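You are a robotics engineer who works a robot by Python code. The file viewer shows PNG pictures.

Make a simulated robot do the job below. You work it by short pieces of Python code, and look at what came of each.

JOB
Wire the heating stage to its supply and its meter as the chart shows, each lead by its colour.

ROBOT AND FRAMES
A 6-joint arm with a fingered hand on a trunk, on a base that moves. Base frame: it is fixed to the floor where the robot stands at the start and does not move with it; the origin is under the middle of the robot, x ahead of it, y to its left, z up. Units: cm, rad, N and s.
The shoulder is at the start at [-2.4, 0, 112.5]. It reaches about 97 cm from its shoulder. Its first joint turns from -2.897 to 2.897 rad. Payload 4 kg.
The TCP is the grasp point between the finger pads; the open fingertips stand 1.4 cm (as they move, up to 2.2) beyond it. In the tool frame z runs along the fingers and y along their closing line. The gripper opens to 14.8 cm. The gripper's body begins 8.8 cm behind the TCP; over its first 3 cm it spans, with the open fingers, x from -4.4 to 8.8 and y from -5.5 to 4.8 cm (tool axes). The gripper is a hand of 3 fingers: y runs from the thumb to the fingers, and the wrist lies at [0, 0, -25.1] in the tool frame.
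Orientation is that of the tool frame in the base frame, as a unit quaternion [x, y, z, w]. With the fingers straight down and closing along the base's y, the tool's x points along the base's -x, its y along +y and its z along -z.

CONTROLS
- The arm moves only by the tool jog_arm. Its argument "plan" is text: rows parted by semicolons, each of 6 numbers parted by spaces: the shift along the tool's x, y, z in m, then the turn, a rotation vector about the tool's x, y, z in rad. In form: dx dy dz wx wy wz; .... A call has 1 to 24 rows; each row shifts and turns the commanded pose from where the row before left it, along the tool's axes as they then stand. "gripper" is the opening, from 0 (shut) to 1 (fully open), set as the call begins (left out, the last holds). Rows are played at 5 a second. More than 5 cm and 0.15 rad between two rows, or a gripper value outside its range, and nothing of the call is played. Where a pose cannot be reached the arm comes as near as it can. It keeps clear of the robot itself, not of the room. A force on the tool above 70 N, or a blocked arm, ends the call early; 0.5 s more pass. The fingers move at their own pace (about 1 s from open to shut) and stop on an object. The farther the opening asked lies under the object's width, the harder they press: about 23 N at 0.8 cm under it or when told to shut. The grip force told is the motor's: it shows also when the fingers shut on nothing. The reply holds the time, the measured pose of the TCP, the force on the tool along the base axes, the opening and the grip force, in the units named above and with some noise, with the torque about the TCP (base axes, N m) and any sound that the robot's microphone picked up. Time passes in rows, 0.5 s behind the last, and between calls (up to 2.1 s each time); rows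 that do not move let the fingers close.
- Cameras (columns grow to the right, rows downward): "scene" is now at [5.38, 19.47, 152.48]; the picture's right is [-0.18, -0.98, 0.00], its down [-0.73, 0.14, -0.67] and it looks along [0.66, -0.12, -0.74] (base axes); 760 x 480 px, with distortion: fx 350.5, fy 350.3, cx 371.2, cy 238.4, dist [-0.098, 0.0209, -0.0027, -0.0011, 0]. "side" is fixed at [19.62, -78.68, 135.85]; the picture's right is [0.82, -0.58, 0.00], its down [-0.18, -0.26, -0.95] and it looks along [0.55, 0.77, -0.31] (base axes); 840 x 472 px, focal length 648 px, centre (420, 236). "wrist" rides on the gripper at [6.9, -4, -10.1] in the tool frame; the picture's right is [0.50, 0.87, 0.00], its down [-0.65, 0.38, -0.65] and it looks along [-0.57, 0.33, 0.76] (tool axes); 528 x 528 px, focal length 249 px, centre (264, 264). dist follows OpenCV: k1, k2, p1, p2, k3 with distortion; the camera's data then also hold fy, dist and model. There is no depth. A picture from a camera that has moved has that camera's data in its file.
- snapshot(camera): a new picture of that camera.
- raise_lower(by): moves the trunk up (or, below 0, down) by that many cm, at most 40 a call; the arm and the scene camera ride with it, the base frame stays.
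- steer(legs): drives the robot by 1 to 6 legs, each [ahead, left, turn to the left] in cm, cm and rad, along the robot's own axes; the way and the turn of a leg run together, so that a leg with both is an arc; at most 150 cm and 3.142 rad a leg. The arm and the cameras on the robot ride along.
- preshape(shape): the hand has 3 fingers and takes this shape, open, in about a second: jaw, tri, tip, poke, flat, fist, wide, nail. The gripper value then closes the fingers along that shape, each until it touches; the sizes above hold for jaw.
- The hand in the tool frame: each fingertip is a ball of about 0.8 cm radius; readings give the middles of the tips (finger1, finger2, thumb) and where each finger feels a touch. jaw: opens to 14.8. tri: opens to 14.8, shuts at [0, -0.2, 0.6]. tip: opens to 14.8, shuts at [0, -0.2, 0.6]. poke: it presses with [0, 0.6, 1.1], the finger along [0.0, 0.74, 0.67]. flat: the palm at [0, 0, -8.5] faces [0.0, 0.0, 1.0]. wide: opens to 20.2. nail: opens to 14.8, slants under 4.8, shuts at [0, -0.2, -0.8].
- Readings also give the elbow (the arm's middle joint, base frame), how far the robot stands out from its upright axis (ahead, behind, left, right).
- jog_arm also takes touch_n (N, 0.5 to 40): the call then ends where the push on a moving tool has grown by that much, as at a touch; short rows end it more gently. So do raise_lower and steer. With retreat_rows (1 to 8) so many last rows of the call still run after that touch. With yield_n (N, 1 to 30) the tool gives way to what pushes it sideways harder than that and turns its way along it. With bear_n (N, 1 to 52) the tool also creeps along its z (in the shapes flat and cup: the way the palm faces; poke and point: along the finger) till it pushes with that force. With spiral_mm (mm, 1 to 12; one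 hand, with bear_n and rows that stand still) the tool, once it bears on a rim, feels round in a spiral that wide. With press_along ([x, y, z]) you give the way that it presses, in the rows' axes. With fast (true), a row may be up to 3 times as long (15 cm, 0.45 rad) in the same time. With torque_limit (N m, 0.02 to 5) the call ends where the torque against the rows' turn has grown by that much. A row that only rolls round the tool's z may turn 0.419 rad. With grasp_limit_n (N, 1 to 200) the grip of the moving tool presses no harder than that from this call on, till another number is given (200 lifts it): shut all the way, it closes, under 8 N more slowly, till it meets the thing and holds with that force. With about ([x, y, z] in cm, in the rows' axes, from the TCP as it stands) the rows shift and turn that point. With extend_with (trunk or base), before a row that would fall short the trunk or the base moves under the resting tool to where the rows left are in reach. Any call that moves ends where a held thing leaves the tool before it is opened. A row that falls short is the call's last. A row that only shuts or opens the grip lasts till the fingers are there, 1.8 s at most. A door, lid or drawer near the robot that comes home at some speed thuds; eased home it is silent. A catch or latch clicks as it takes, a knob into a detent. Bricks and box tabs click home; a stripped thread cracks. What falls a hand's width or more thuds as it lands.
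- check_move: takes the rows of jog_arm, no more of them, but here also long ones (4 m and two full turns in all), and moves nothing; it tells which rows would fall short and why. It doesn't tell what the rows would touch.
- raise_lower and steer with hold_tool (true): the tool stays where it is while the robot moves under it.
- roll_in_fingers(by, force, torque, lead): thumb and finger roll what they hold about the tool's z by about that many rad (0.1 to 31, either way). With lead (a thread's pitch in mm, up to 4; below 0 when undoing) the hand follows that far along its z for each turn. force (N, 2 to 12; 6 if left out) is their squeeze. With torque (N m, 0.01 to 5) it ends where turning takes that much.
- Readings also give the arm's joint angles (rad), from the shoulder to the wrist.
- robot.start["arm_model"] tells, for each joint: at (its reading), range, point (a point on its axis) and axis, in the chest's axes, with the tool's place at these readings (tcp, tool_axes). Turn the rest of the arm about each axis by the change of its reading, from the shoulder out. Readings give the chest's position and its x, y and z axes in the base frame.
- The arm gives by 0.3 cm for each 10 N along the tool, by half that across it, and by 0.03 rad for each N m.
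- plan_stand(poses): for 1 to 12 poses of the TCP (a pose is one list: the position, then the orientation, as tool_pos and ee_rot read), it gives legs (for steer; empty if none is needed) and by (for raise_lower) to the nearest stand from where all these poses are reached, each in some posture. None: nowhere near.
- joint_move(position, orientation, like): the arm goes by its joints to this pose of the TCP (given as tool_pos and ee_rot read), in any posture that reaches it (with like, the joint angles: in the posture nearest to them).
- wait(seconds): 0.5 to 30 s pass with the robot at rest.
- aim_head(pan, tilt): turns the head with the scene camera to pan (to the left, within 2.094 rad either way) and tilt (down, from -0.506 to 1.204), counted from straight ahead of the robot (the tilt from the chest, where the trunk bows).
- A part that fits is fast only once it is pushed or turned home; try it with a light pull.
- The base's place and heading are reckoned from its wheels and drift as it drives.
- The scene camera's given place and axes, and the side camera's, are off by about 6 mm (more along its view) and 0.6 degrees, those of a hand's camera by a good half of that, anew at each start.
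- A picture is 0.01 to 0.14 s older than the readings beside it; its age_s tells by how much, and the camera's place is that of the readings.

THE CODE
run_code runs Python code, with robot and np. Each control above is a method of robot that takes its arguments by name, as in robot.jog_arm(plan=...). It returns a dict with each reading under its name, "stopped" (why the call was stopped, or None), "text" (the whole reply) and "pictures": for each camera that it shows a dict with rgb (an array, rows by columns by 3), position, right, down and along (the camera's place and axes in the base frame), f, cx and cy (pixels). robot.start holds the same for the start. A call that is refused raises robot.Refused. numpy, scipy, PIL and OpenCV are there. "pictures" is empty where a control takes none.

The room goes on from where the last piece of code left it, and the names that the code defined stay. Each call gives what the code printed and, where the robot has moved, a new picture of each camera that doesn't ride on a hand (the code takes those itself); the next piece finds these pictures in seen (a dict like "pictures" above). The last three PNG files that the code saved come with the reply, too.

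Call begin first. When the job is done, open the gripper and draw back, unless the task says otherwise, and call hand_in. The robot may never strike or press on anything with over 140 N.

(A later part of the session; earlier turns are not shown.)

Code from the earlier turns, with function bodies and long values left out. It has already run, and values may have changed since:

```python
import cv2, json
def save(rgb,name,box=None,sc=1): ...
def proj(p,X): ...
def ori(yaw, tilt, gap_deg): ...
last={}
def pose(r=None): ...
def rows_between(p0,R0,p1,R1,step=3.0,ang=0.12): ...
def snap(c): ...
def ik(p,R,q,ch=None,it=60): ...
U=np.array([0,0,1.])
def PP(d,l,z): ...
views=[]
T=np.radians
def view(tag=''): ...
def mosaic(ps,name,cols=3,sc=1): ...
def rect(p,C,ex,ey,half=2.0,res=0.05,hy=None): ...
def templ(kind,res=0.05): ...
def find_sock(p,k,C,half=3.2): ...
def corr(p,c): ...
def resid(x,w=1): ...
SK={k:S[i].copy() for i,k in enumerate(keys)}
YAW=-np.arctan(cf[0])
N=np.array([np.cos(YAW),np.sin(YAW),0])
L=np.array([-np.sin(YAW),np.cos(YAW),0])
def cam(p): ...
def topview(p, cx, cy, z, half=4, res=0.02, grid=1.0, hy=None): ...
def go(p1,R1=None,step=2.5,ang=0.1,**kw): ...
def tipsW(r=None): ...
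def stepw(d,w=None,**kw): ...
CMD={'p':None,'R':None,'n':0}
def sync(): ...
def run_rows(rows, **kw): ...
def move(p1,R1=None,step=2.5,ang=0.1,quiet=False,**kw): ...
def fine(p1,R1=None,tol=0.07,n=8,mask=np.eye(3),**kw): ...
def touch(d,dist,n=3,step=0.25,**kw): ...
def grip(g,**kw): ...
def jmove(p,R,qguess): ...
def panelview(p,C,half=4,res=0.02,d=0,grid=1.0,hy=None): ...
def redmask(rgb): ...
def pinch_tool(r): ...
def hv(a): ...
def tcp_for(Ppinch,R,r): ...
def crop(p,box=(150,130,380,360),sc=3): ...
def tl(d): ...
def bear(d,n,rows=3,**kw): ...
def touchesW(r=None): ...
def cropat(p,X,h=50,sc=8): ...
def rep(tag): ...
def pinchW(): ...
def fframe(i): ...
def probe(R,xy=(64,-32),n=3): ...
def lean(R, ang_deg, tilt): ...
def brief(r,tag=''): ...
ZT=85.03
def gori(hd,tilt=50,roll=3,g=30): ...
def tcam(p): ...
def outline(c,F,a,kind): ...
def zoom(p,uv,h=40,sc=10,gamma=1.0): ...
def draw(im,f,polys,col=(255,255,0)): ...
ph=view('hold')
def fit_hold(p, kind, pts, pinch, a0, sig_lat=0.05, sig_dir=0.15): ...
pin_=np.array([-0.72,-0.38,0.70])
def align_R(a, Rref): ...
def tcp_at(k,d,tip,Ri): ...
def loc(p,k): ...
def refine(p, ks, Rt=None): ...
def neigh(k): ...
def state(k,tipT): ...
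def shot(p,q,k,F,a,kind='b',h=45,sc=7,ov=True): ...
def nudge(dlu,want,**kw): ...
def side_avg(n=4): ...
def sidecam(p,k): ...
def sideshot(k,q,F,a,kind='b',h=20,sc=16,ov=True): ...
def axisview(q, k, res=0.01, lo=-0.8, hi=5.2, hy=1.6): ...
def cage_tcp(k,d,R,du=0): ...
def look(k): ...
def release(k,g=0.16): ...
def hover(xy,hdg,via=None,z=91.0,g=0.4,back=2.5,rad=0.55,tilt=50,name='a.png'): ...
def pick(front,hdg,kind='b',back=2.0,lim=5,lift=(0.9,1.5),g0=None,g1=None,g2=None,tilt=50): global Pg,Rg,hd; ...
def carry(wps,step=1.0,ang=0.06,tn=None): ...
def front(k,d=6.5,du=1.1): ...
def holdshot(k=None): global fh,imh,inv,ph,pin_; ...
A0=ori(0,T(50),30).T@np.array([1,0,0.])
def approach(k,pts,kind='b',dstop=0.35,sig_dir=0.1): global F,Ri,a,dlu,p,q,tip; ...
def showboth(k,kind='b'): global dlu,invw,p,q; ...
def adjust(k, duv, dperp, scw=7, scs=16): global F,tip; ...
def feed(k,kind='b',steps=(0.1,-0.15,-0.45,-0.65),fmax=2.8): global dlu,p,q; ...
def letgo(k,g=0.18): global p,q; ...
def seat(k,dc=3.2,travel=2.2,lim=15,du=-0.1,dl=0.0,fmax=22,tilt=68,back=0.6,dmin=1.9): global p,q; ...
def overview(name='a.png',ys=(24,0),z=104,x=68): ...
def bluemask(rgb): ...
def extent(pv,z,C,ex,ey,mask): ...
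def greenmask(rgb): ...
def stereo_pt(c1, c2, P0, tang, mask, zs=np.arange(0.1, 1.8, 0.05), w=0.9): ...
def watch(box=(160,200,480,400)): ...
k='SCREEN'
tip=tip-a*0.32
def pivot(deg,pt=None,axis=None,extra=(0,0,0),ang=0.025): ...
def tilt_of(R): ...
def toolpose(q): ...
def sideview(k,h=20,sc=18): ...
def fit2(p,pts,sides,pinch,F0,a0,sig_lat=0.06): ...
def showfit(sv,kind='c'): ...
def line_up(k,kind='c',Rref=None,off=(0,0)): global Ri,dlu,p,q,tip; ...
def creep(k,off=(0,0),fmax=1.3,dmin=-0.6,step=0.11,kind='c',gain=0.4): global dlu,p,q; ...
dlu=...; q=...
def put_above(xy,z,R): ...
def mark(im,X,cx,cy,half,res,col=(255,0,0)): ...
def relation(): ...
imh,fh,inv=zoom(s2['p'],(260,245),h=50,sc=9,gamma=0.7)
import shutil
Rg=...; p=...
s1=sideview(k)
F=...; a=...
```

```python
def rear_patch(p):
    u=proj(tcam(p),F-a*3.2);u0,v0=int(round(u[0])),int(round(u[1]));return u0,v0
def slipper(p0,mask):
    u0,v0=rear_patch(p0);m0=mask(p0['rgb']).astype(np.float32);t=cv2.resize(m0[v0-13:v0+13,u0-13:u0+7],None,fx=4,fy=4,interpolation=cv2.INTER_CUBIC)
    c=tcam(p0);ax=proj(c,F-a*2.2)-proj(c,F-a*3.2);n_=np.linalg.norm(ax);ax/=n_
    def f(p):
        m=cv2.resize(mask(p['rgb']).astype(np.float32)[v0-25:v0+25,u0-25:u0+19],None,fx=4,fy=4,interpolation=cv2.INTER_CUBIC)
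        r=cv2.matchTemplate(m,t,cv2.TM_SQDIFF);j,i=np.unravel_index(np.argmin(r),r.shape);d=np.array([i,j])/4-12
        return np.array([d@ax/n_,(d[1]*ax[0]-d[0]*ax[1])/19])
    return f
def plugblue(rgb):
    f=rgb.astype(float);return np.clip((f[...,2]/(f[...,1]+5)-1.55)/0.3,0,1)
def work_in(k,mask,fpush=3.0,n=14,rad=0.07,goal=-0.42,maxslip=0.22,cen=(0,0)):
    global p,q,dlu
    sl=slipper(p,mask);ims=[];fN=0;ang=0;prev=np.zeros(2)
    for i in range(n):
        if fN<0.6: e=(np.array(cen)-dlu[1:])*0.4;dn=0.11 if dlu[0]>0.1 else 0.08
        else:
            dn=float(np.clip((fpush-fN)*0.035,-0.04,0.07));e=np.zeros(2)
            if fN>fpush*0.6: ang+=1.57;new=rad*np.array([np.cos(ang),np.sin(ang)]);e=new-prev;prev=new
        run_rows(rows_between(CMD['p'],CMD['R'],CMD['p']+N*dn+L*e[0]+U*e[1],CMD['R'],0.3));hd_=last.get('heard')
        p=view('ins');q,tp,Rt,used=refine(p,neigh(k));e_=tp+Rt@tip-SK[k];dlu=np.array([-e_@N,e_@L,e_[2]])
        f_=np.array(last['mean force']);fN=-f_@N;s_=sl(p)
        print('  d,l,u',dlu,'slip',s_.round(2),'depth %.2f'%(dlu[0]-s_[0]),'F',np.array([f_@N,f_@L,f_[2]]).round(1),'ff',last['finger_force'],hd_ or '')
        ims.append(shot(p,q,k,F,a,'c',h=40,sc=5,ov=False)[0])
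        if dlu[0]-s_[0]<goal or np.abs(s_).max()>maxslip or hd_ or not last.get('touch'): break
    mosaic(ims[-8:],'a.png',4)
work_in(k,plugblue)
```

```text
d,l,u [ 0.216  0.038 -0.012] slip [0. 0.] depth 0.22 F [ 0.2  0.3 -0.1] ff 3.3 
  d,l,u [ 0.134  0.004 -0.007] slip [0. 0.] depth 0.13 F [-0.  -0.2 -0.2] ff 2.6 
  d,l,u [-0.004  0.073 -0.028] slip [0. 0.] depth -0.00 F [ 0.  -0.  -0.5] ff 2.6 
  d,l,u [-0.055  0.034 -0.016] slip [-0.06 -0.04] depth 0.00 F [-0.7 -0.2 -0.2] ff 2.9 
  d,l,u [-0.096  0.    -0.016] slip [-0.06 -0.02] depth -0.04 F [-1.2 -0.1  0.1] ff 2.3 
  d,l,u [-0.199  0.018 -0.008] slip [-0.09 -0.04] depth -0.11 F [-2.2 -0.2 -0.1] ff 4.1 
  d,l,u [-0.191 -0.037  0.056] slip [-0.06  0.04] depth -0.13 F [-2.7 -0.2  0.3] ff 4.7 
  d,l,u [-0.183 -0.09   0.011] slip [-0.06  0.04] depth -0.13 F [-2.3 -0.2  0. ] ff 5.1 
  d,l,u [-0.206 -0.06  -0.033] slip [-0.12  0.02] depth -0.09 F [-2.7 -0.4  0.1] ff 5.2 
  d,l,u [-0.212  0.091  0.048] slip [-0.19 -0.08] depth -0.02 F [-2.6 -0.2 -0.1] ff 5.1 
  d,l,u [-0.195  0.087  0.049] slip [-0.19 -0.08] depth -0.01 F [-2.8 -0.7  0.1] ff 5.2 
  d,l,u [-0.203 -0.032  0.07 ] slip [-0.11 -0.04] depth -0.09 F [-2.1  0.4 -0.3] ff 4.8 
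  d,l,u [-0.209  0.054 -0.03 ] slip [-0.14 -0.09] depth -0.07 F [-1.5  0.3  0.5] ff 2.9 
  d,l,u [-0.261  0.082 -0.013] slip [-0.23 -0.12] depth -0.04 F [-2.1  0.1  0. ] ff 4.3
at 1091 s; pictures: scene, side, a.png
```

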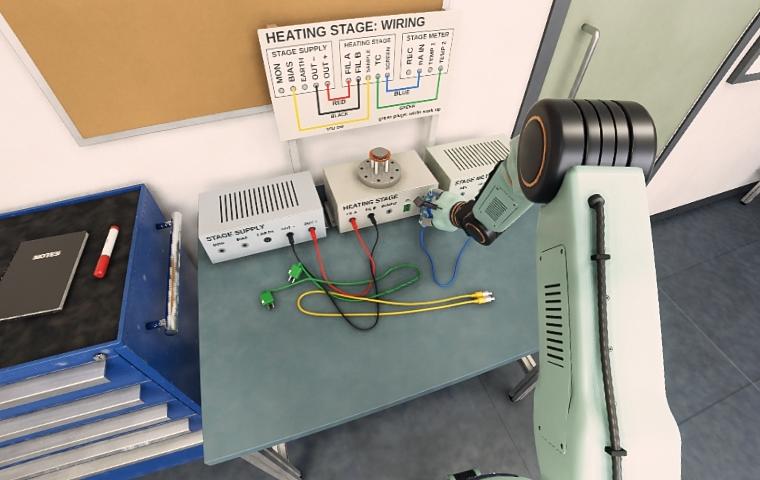

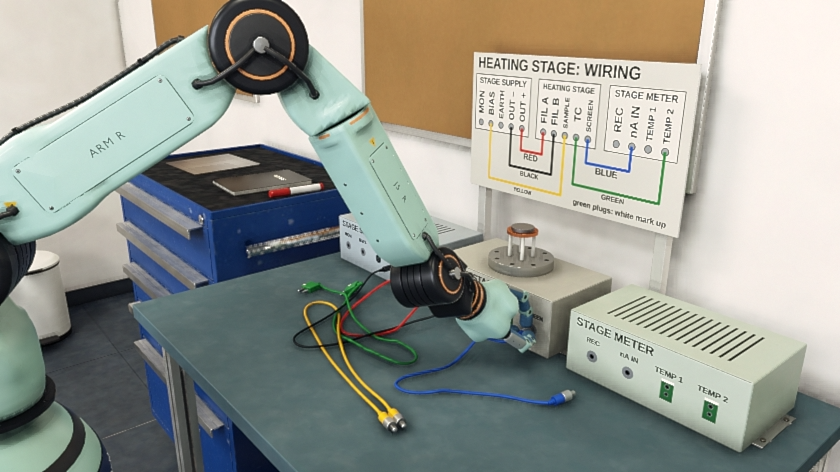

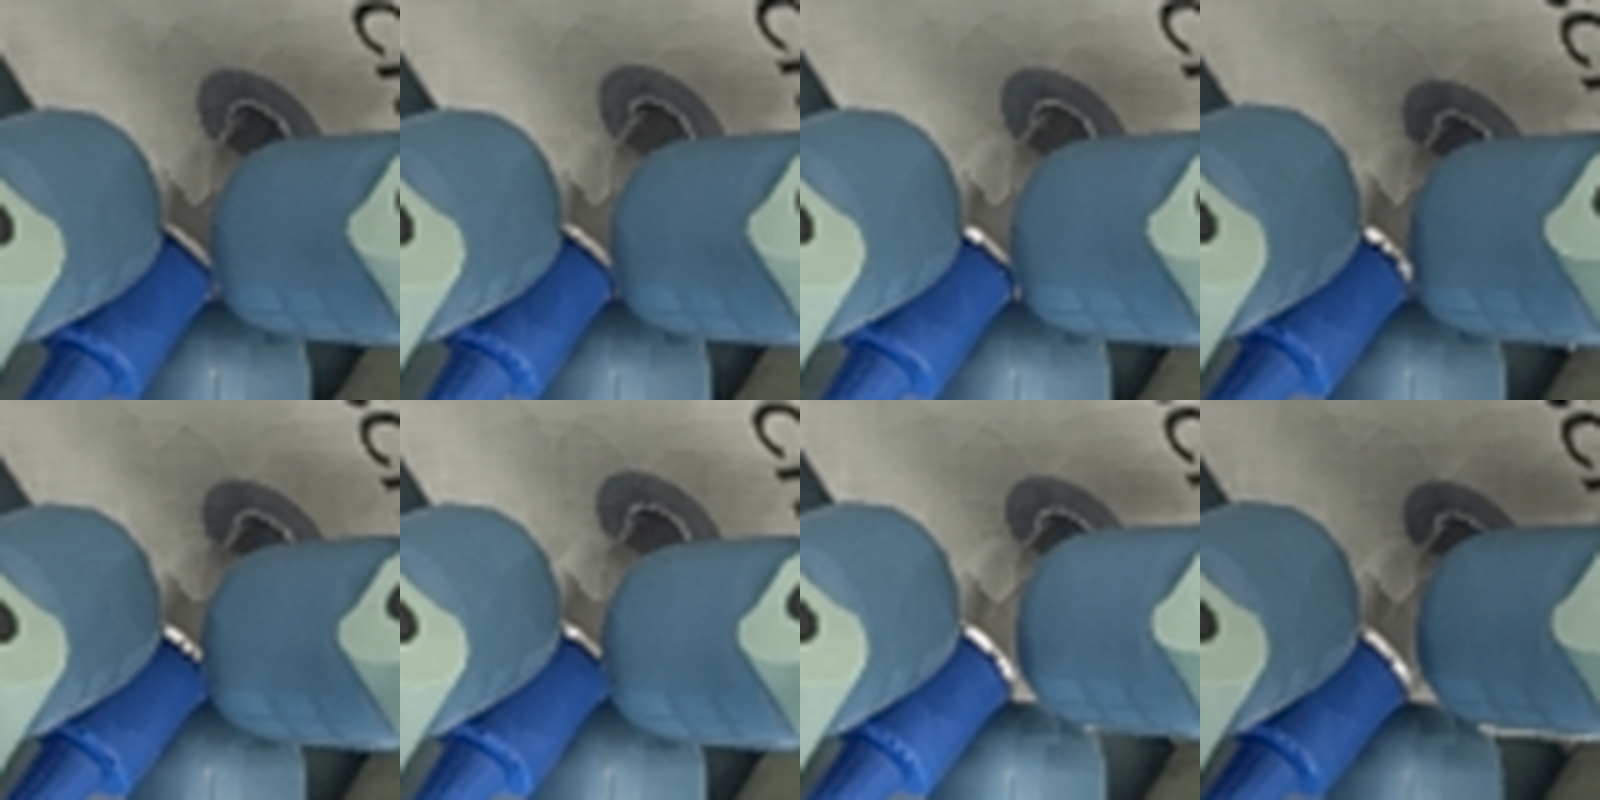

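```python
p0=[v for v in views if v['tag']=='ins'][-15];sl=slipper(p0,plugblue);ims=[]
for i in range(6):
    r=run_rows(rows_between(CMD['p'],CMD['R'],CMD['p']+N*0.14,CMD['R'],0.3),grasp_limit_n=9);hd_=r.get('heard')
    p=robot.snapshot(camera='wrist')['pictures']['wrist'];p['tool']=pose();q,tp,Rt,used=refine(p,neigh(k));e_=tp+Rt@tip-SK[k];dlu=np.array([-e_@N,e_@L,e_[2]])
    f_=np.array(r['force']);s_=sl(p)
    print('  d,l,u',dlu,'slip',s_.round(2),'depth %.2f'%(dlu[0]-s_[0]),'F',np.array([f_@N,f_@L,f_[2]]).round(1),'ff',last['finger_force'],hd_ or '',last.get('touch'))
    ims.append(shot(p,q,k,F,a,'c',h=45,sc=5,ov=False)[0])
    if dlu[0]-s_[0]<-0.55 or np.abs(s_).max()>0.5 or hd_ or not last.get('touch') or f_@N<-10: break
mosaic(ims,'a.png',3)
```

```text
d,l,u [-0.259  0.085  0.043] slip [-0.2  -0.01] depth -0.06 F [-4.   0.5 -0.5] ff 9.0  [[0.12, 0.11, 0.87], [-0.8, 0.17, 0.59], [-0.37, -0.96, 0.55]]
  d,l,u [-0.472  0.045 -0.036] slip [-0.26  0.  ] depth -0.21 F [-6.4 -1.  -0.1] ff 9.1  [[0.09, 0.1, 0.89], [-0.84, 0.23, 0.54], [-0.42, -0.94, 0.56]]
  d,l,u [-0.52   0.024 -0.027] slip [-0.29  0.01] depth -0.23 F [-6.4 -0.3  0.4] ff 9.1  [[0.11, 0.09, 0.9], [-0.96, 0.15, 0.57], [-0.41, -0.93, 0.6]]
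  d,l,u [-0.561 -0.013  0.025] slip [-0.29  0.01] depth -0.27 F [-8.8  0.6  1.9] ff 8.5  [[0.13, 0.09, 0.92], [-0.96, 0.24, 0.61], [-0.31, -0.87, 0.59]]
  d,l,u [-0.601  0.004  0.03 ] slip [-0.34 -0.02] depth -0.26 F [-10.3  -0.3   2.9] ff 9.7  [[0.07, 0.13, 0.89], [-0.89, 0.17, 0.7], [-0.44, -0.89, 0.65]]
at 1094 s; pictures: scene, side, a.png
```

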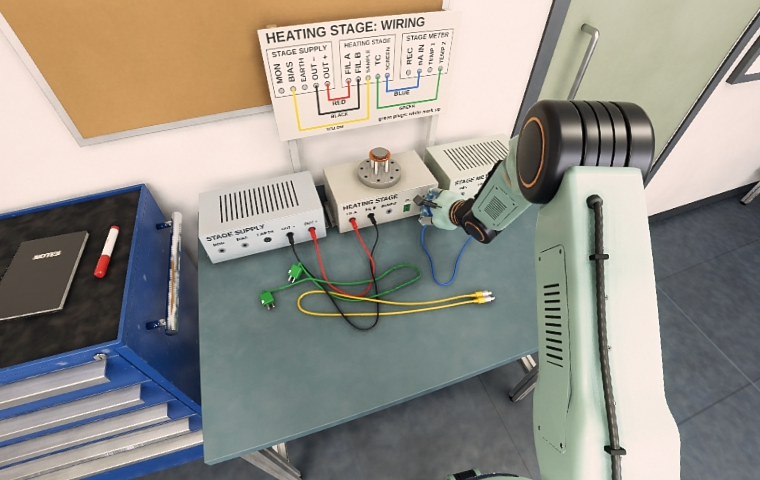

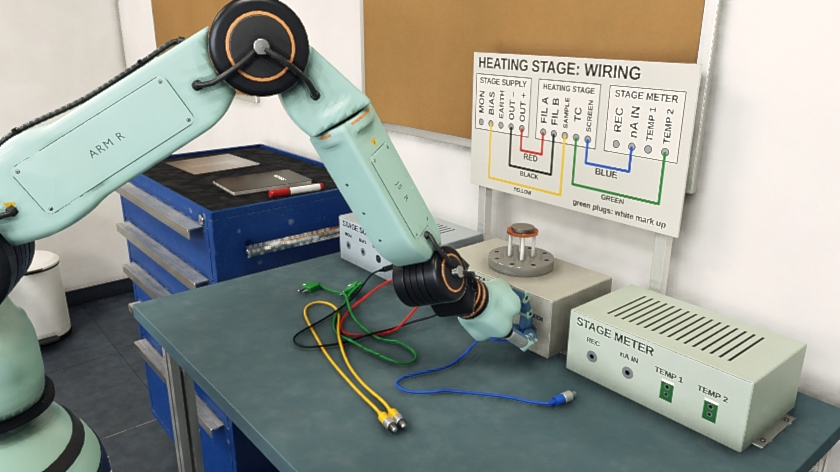

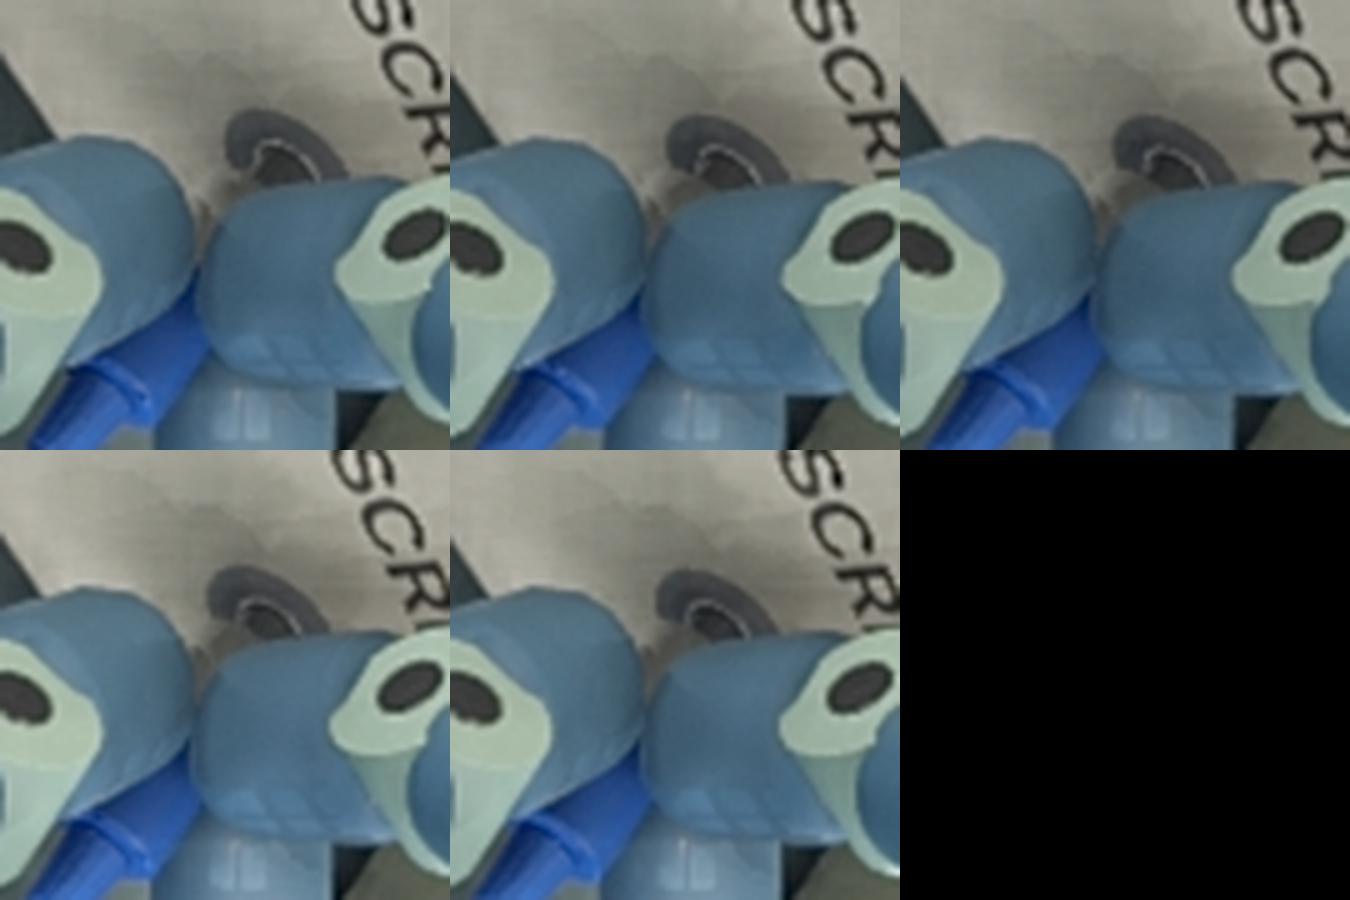

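```python
p,q=look(k)
ax=axisview(q,k,lo=-0.8,hi=6.2)
raw,im=sideshot(k,q,F-a*0.33,a,'c',h=24)
save(ax,'a.png',None,1.6);mosaic([raw,im],'b.png',2)
print(last['wrist_torque'])
```

```text
TCP d,l,u [ 2.214 -0.155  0.991] F [-9.954  0.053  1.69 ] ff 9.5 tips [[0.41, 0.18, 0.16], [-0.97, 0.64, 0.53], [0.03, -1.28, 0.44]] [[0.12, 0.13, 0.94], [-0.89, 0.2, 0.69], [-0.26, -0.88, 0.58]]
[-0.02, 0.08, -0.03]
at 1094 s; pictures: scene, side, a.png, b.png
```

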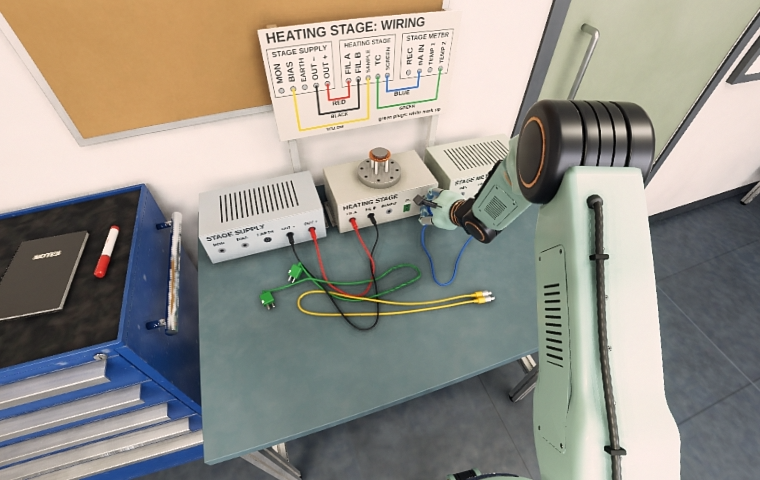

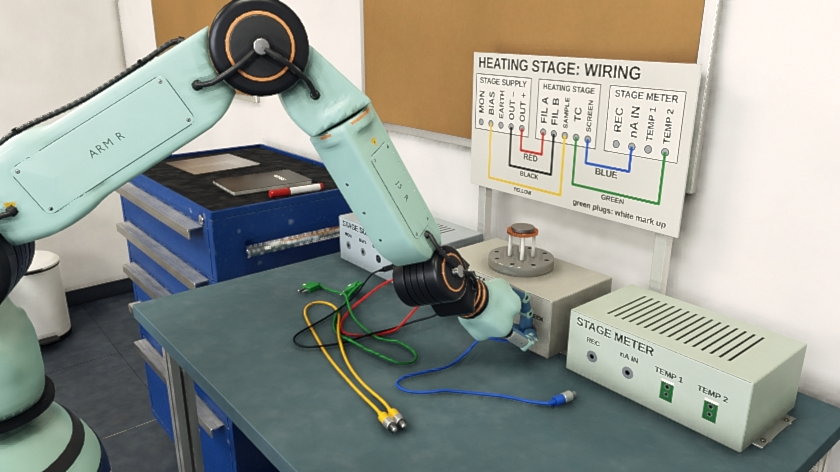

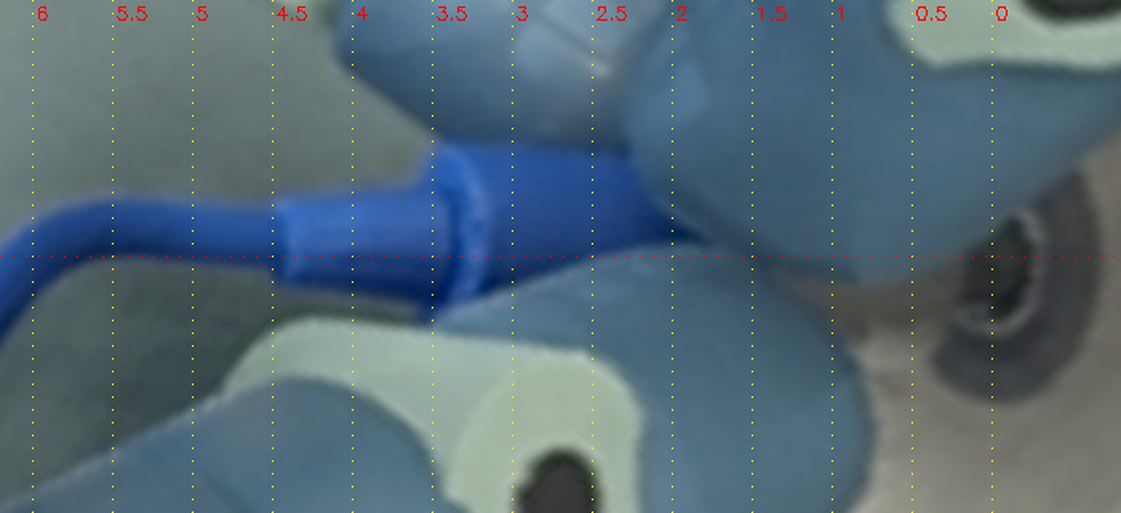

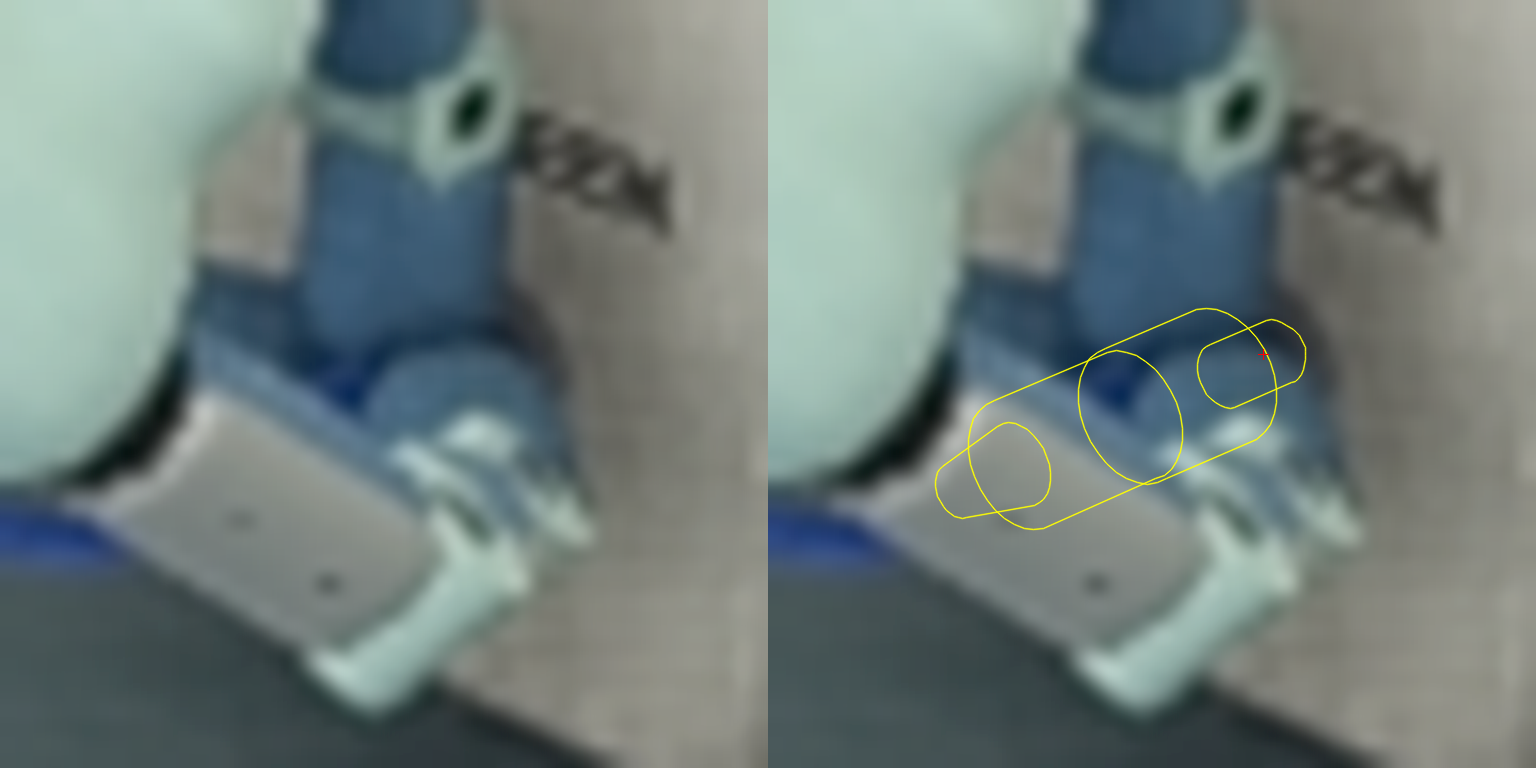

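```python
def push_on(k,sl,lim=12,n=8,fmax=18,step=0.14,maxslip=0.8,dmin=1.45,kz=0.012):
    global p,q,dlu
    ims=[];snapped=False;fz=np.array(last['force'])[2];fl=0
    for i in range(n):
        r=run_rows(rows_between(CMD['p'],CMD['R'],CMD['p']+N*step+U*np.clip(fz*kz,-0.04,0.04)+L*np.clip(fl*kz,-0.04,0.04),CMD['R'],0.3),grasp_limit_n=lim);hd_=r.get('heard')
        p=robot.snapshot(camera='wrist')['pictures']['wrist'];p['tool']=pose();q,tp,Rt,used=refine(p,neigh(k));e_=tp+Rt@tip-SK[k];dlu=np.array([-e_@N,e_@L,e_[2]])
        f_=np.array(r['force']);s_=sl(p);fz=f_[2];fl=f_@L;dT=(SK[k]-tp)@N
        print('  d,l,u',dlu,'TCP d %.2f'%dT,'slip',s_.round(2),'F',np.array([f_@N,f_@L,f_[2]]).round(1),'ff',last['finger_force'],hd_ or '',last.get('touch'))
        ims.append(axisview(q,k))
        if hd_: snapped=True;break
        if np.abs(s_).max()>maxslip or not last.get('touch') or f_@N<-fmax or dT<dmin: break
    mosaic(ims[-4:],'a.png',2);return snapped
push_on(k,sl)
```

```text
d,l,u [-0.727 -0.019  0.076] TCP d 2.16 slip [-0.34 -0.  ] F [-12.8  -0.    2.3] ff 10.9  [[0.12, 0.15, 0.91], [-0.92, 0.18, 0.77], [-0.35, -0.93, 0.6]]
  d,l,u [-0.742 -0.009  0.07 ] TCP d 2.15 slip [-0.35 -0.01] F [-13.8  -1.4   3.6] ff 10.5  [[0.12, 0.11, 0.86], [-0.87, 0.18, 0.88], [-0.33, -0.98, 0.59]]
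  d,l,u [-0.835 -0.022  0.167] TCP d 2.05 slip [-0.37 -0.01] F [-15.    0.7   3.4] ff 10.8  [[-0.01, 0.09, 0.85], [-0.85, 0.22, 0.72], [-0.34, -0.92, 0.63]]
  d,l,u [-1.218  0.013  0.145] TCP d 1.67 slip [-0.34  0.02] F [-11.2  -0.5   1.7] ff 8.9 snap [[0.02, 0.12, 0.87], [-0.85, 0.23, 0.81], [-0.3, -0.93, 0.55]]
at 1097 s; pictures: scene, side, a.png
```

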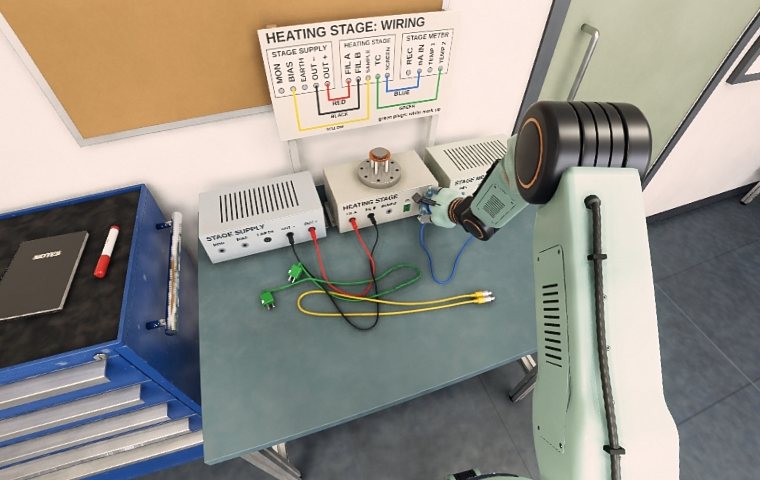

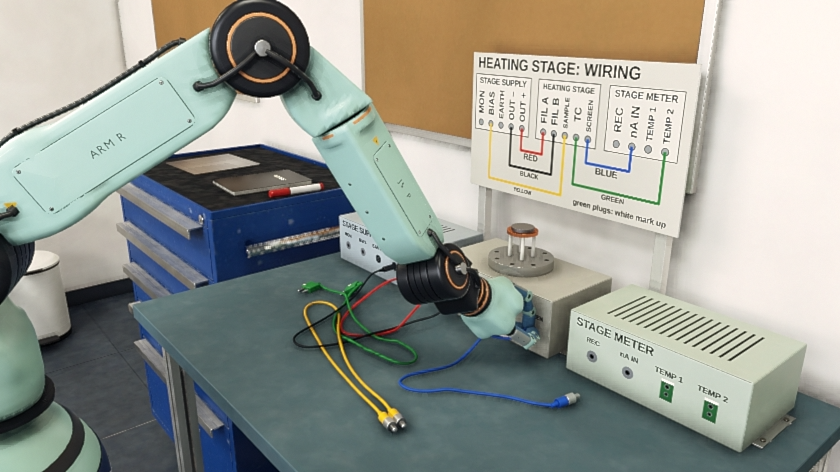

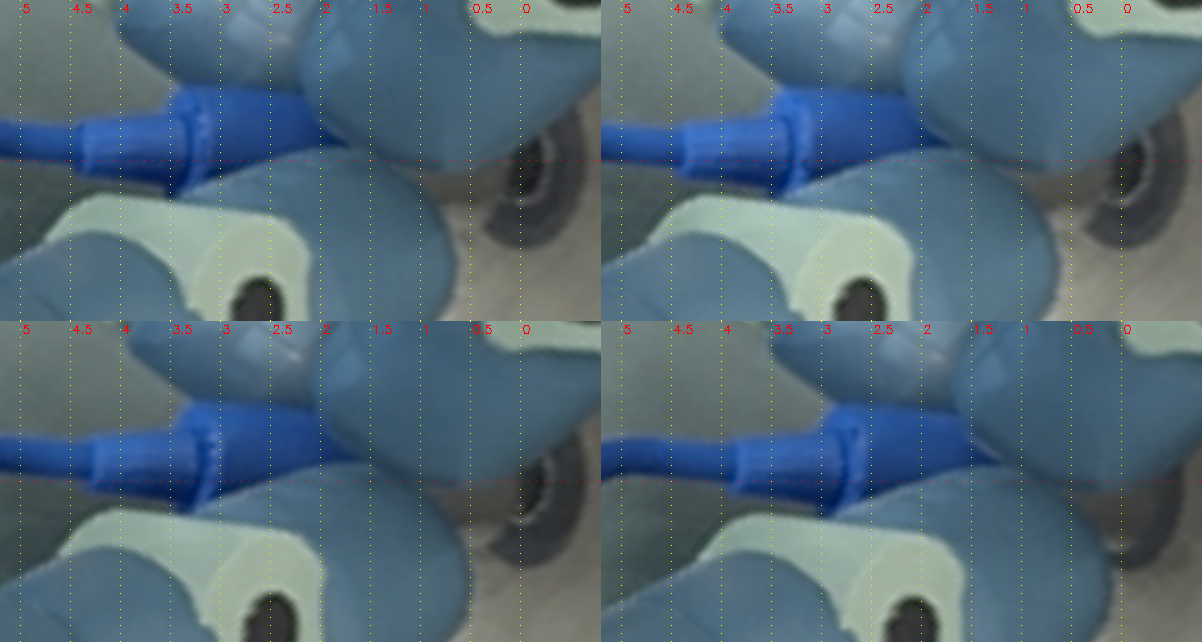

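```python
def slide_off(k,g=0.17,dsafe=2.9):
    global p,q
    sync();move(CMD['p']-N*0.12,step=0.1,quiet=True)
    run_rows([[0]*6]*3,grasp_limit_n=1);print('relaxed',last['force'],last['finger_force'])
    while (SK[k]-CMD['p'])@N<dsafe:
        r=run_rows(rows_between(CMD['p'],CMD['R'],CMD['p']-N*0.3,CMD['R'],0.16));print('  back',np.array(r['force']).round(1),r['finger_force'],r.get('heard') or '')
        if np.array(r['force'])@N>5: break
    grip(g,grasp_limit_n=200);sync()
    move(CMD['p']-N*2.3,step=0.5,quiet=True)
    move(CMD['p']-N*0.5+U*1.2,step=0.5,gripper=0.25,quiet=True)
    move(CMD['p']+U*2.0,ori(YAW,T(50),30),step=0.6,ang=0.07,gripper=0.35)
    p,q=look(k);save(axisview(q,k),'a.png',None,1.6)
slide_off(k)
sc=snap('scene');save(sc['rgb'],'c.png',(380,160,600,340),5)
```

```text
relaxed [-8.1, -0.7, 2.1] 1.5
  back [-3.2  0.3  1.9] 0.6 
  back [1.4 2.  1.8] 0.4 
  back [2.9 3.  2. ] 0.7 
  back [2.  0.9 1.5] 0.4 
grip p [86.3, -13.17, 89.97] F [0.0, 1.1, -0.1] op 2.35 ff 0.0  {'mean force': [0.87, 0.69, 0.6]}
   tips [[1.64, 1.02, 0.64], [-1.68, 1.13, 0.59], [0.04, -1.96, 0.65]]
err 0.10/0.007 p [83.5, -13.3, 93.15] F [-0.8, -1.0, -0.2] op 5.1 ff 0.1  
TCP d,l,u [ 5.309 -0.142  4.132] F [ 0.37  -0.008 -0.11 ] ff 0.0 tips [[2.87, 1.76, 0.6], [-2.9, 1.69, 0.57], [0.04, -3.41, 0.63]] None
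at 1106 s; pictures: scene, side, a.png, c.png
```

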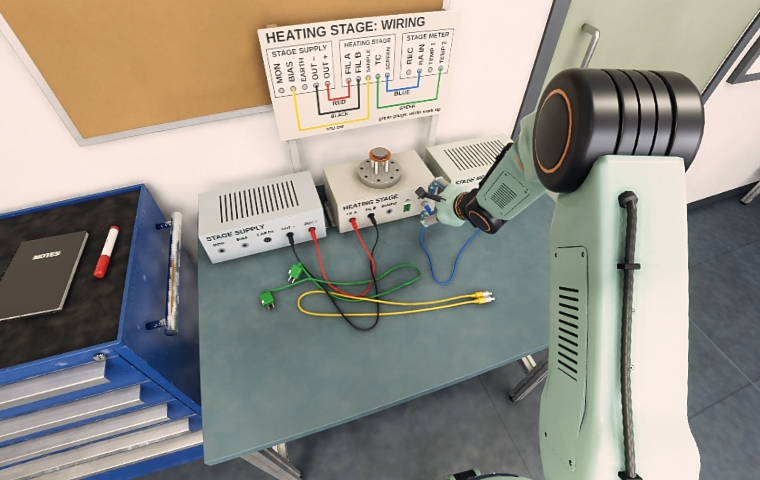

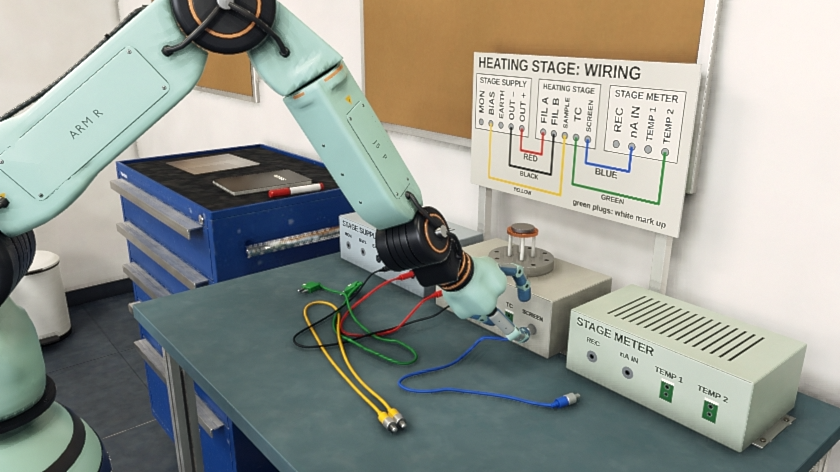

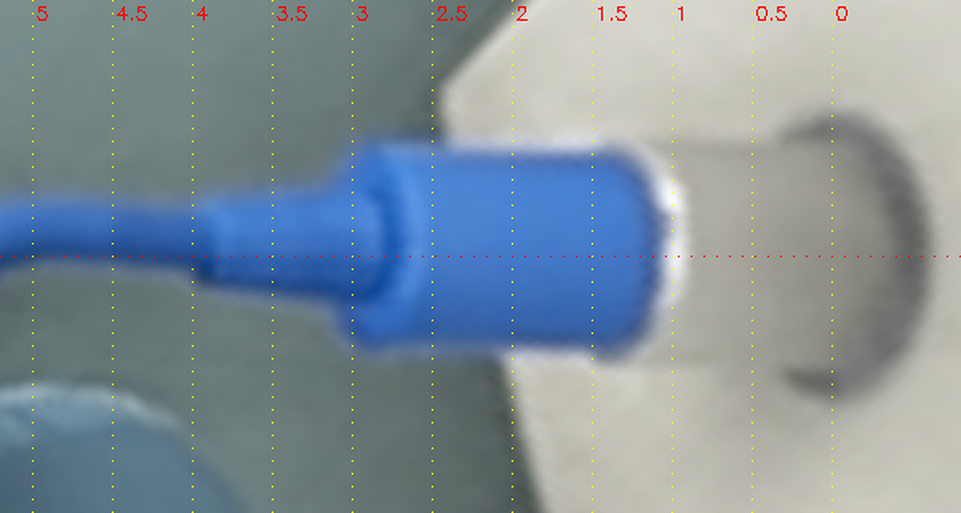

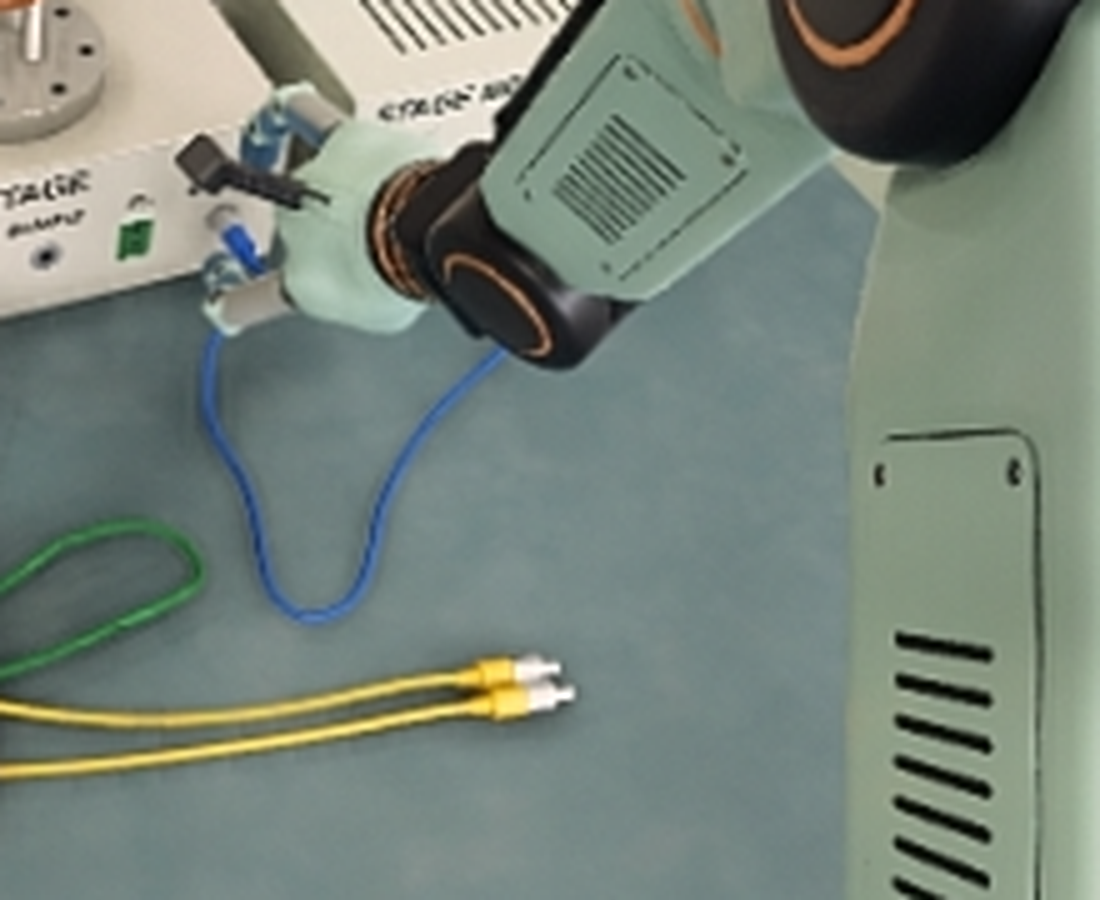

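```python
c=hover((81.5,-27),-20,via=[(np.array([80,-18,96.]),gori(T(-5),50,2))],z=92.0,back=2.5,rad=0.7)
```

```text
-> [ 80. -18.  96.] q [ 0.378  0.525  1.964 -0.715 -0.424  1.593] min|j6| 0.42 margin 0.60 jump 0.02 e 0.0000
  -> [ 79.151 -26.145  96.   ] q [ 0.446  0.551  1.914 -0.429 -0.347  1.477] min|j6| 0.35 margin 0.61 jump 0.05 e 0.0000
  -> [ 79.151 -26.145  92.   ] q [ 0.441  0.638  1.906 -0.344 -0.42   1.39 ] min|j6| 0.37 margin 0.65 jump 0.03 e 0.0000
 p [79.12, -26.27, 92.1] F [-0.4, -0.2, 0.3] op 5.88 ff 0.0
at 1110 s; pictures: scene, side, a.png
```

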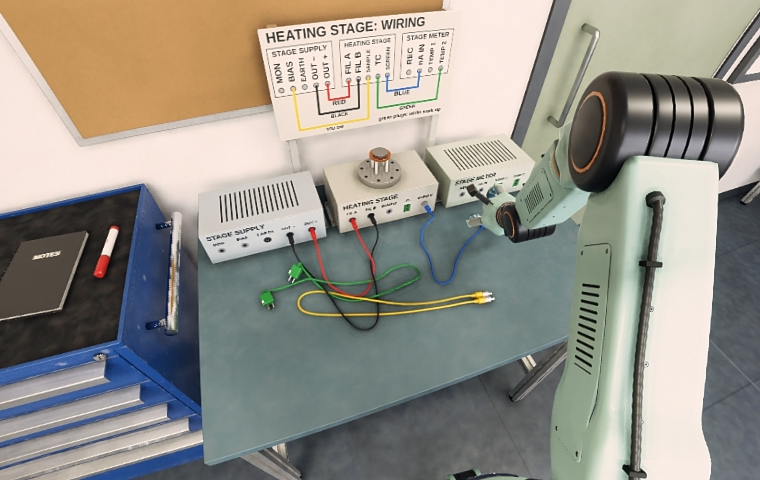

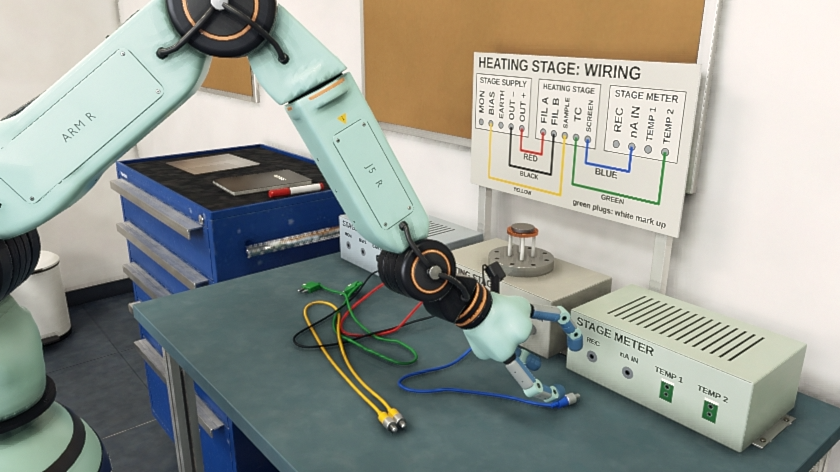

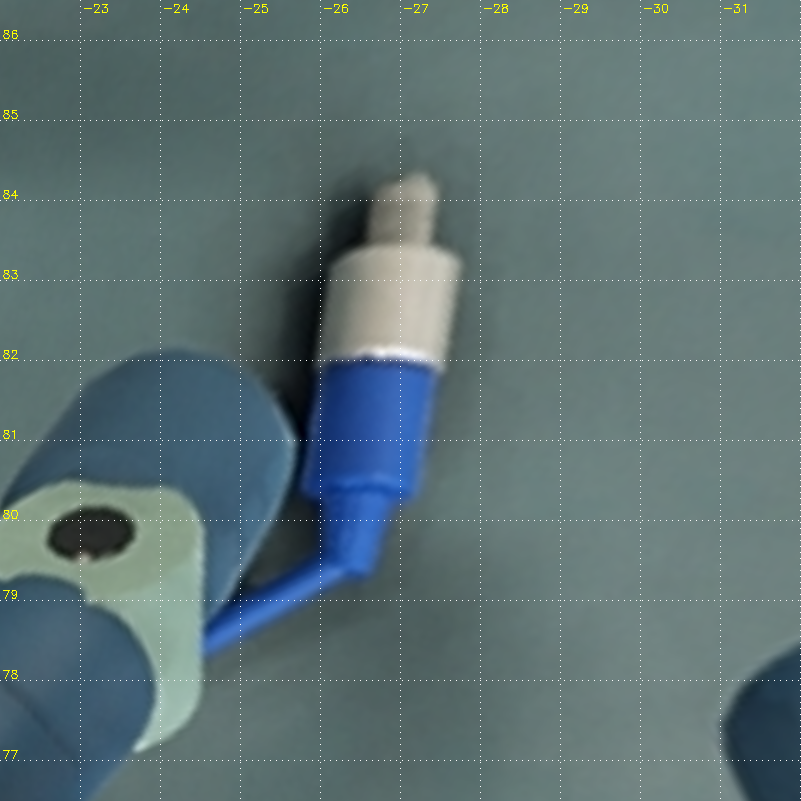

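```python
k='nA'
pick((83.25,-26.94),-9,kind='c',back=2.1,g0=0.17,g1=0.135,g2=0.065,lift=(0.9,1.5))
if last.get('touch'):
    carry([(front(k,10.0,0.5)+L*1,gori(T(-18),52,2))],step=0.5,ang=0.04)
    holdshot()
    s1=sideview(k)
    mosaic([s1['im'],s1['raw']],'a.png',2)
```

```text
err 0.08/0.004 p [81.27, -26.58, 87.7] F [0.0, 0.1, -0.4] op 2.39 ff 0.1  
down z 87.07 op 2.48 ff 0.1 F [0.28, 0.61, 2.4] 
    tips [[1.81, 1.03, 0.57], [-1.65, 1.1, 0.57], [-0.03, -2.03, 0.56]] 
    touch [None, [-2.46, 1.01, 1.04], [-0.44, -2.21, 1.5]] 
    W [None, [80.66, -28.62, 85.08], [81.71, -24.94, 85.03]] tipz [88.302 85.968 85.974]
down z 86.79 op 1.77 ff 0.8 F [0.29, 1.61, 6.96] 
    tips [[1.4, 0.79, 0.52], [-1.29, 0.87, 0.51], [-0.02, -1.41, 0.48]] 
    touch [None, [-1.71, 0.65, 0.96], [-0.48, -1.53, 1.3]] 
    W [None, [80.95, -27.83, 85.24], [81.59, -25.39, 85.09]] tipz [87.69  85.893 85.969]
closed z 86.66 op 1.49 ff 4.5 F [-0.13, 1.22, 4.98] 
    tips [[0.74, 0.4, 0.23], [-1.09, 0.91, 0.51], [0.03, -1.31, 0.45]] 
    touch [[0.55, 0.4, 1.07], [-1.03, 0.29, 0.49], [-0.37, -1.09, 0.88]] 
    W [[82.42, -26.88, 86.49], [80.97, -27.32, 85.75], [81.44, -25.84, 85.46]] tipz [87.159 85.912 85.929]
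lift z 87.37 op 1.63 ff 2.8 F [-0.16, -0.14, -0.05] 
    tips [[1.07, 0.51, 0.41], [-1.29, 0.72, 0.52], [-0.05, -1.39, 0.42]] 
    touch [None, [-1.08, 0.16, 0.6], [-0.36, -1.01, 0.58]] 
    W [None, [81.08, -27.27, 86.31], [81.31, -25.92, 86.4]] tipz [88.014 86.412 86.576]
lift z 88.86 op 1.50 ff 3.3 F [0.21, 0.19, -0.05] 
    tips [[1.07, 0.51, 0.41], [-1.21, 0.74, 0.5], [0.0, -1.43, 0.59]] 
    touch [None, [-0.95, 0.23, 0.71], [-0.39, -0.93, 0.73]] 
    W [None, [81.29, -27.37, 87.84], [81.46, -26.1, 87.8]] tipz [89.504 87.977 87.977]
  -> [ 80.121 -29.88   89.494] q [ 0.505  0.744  1.813 -0.463 -0.482  1.426] min|j6| 0.48 margin 0.75 jump 0.09 e 0.0000
err 0.09/0.005 p [80.04, -29.85, 89.47] F [0.2, 0.2, 0.2] op 1.15 ff 3.2  {'touch': [None, [-1.03, 0.23, 0.71], [-0.38, -0.97, 0.63]]}
pinch [-0.692 -0.332  0.763] ff 3.0 [None, [-1.01, 0.16, 0.71], [-0.36, -0.97, 0.83]]
['nA', 'T1', 'T2'] [0.012 0.061 0.001]
at 1129 s; pictures: scene, side, b.png, a.png
```

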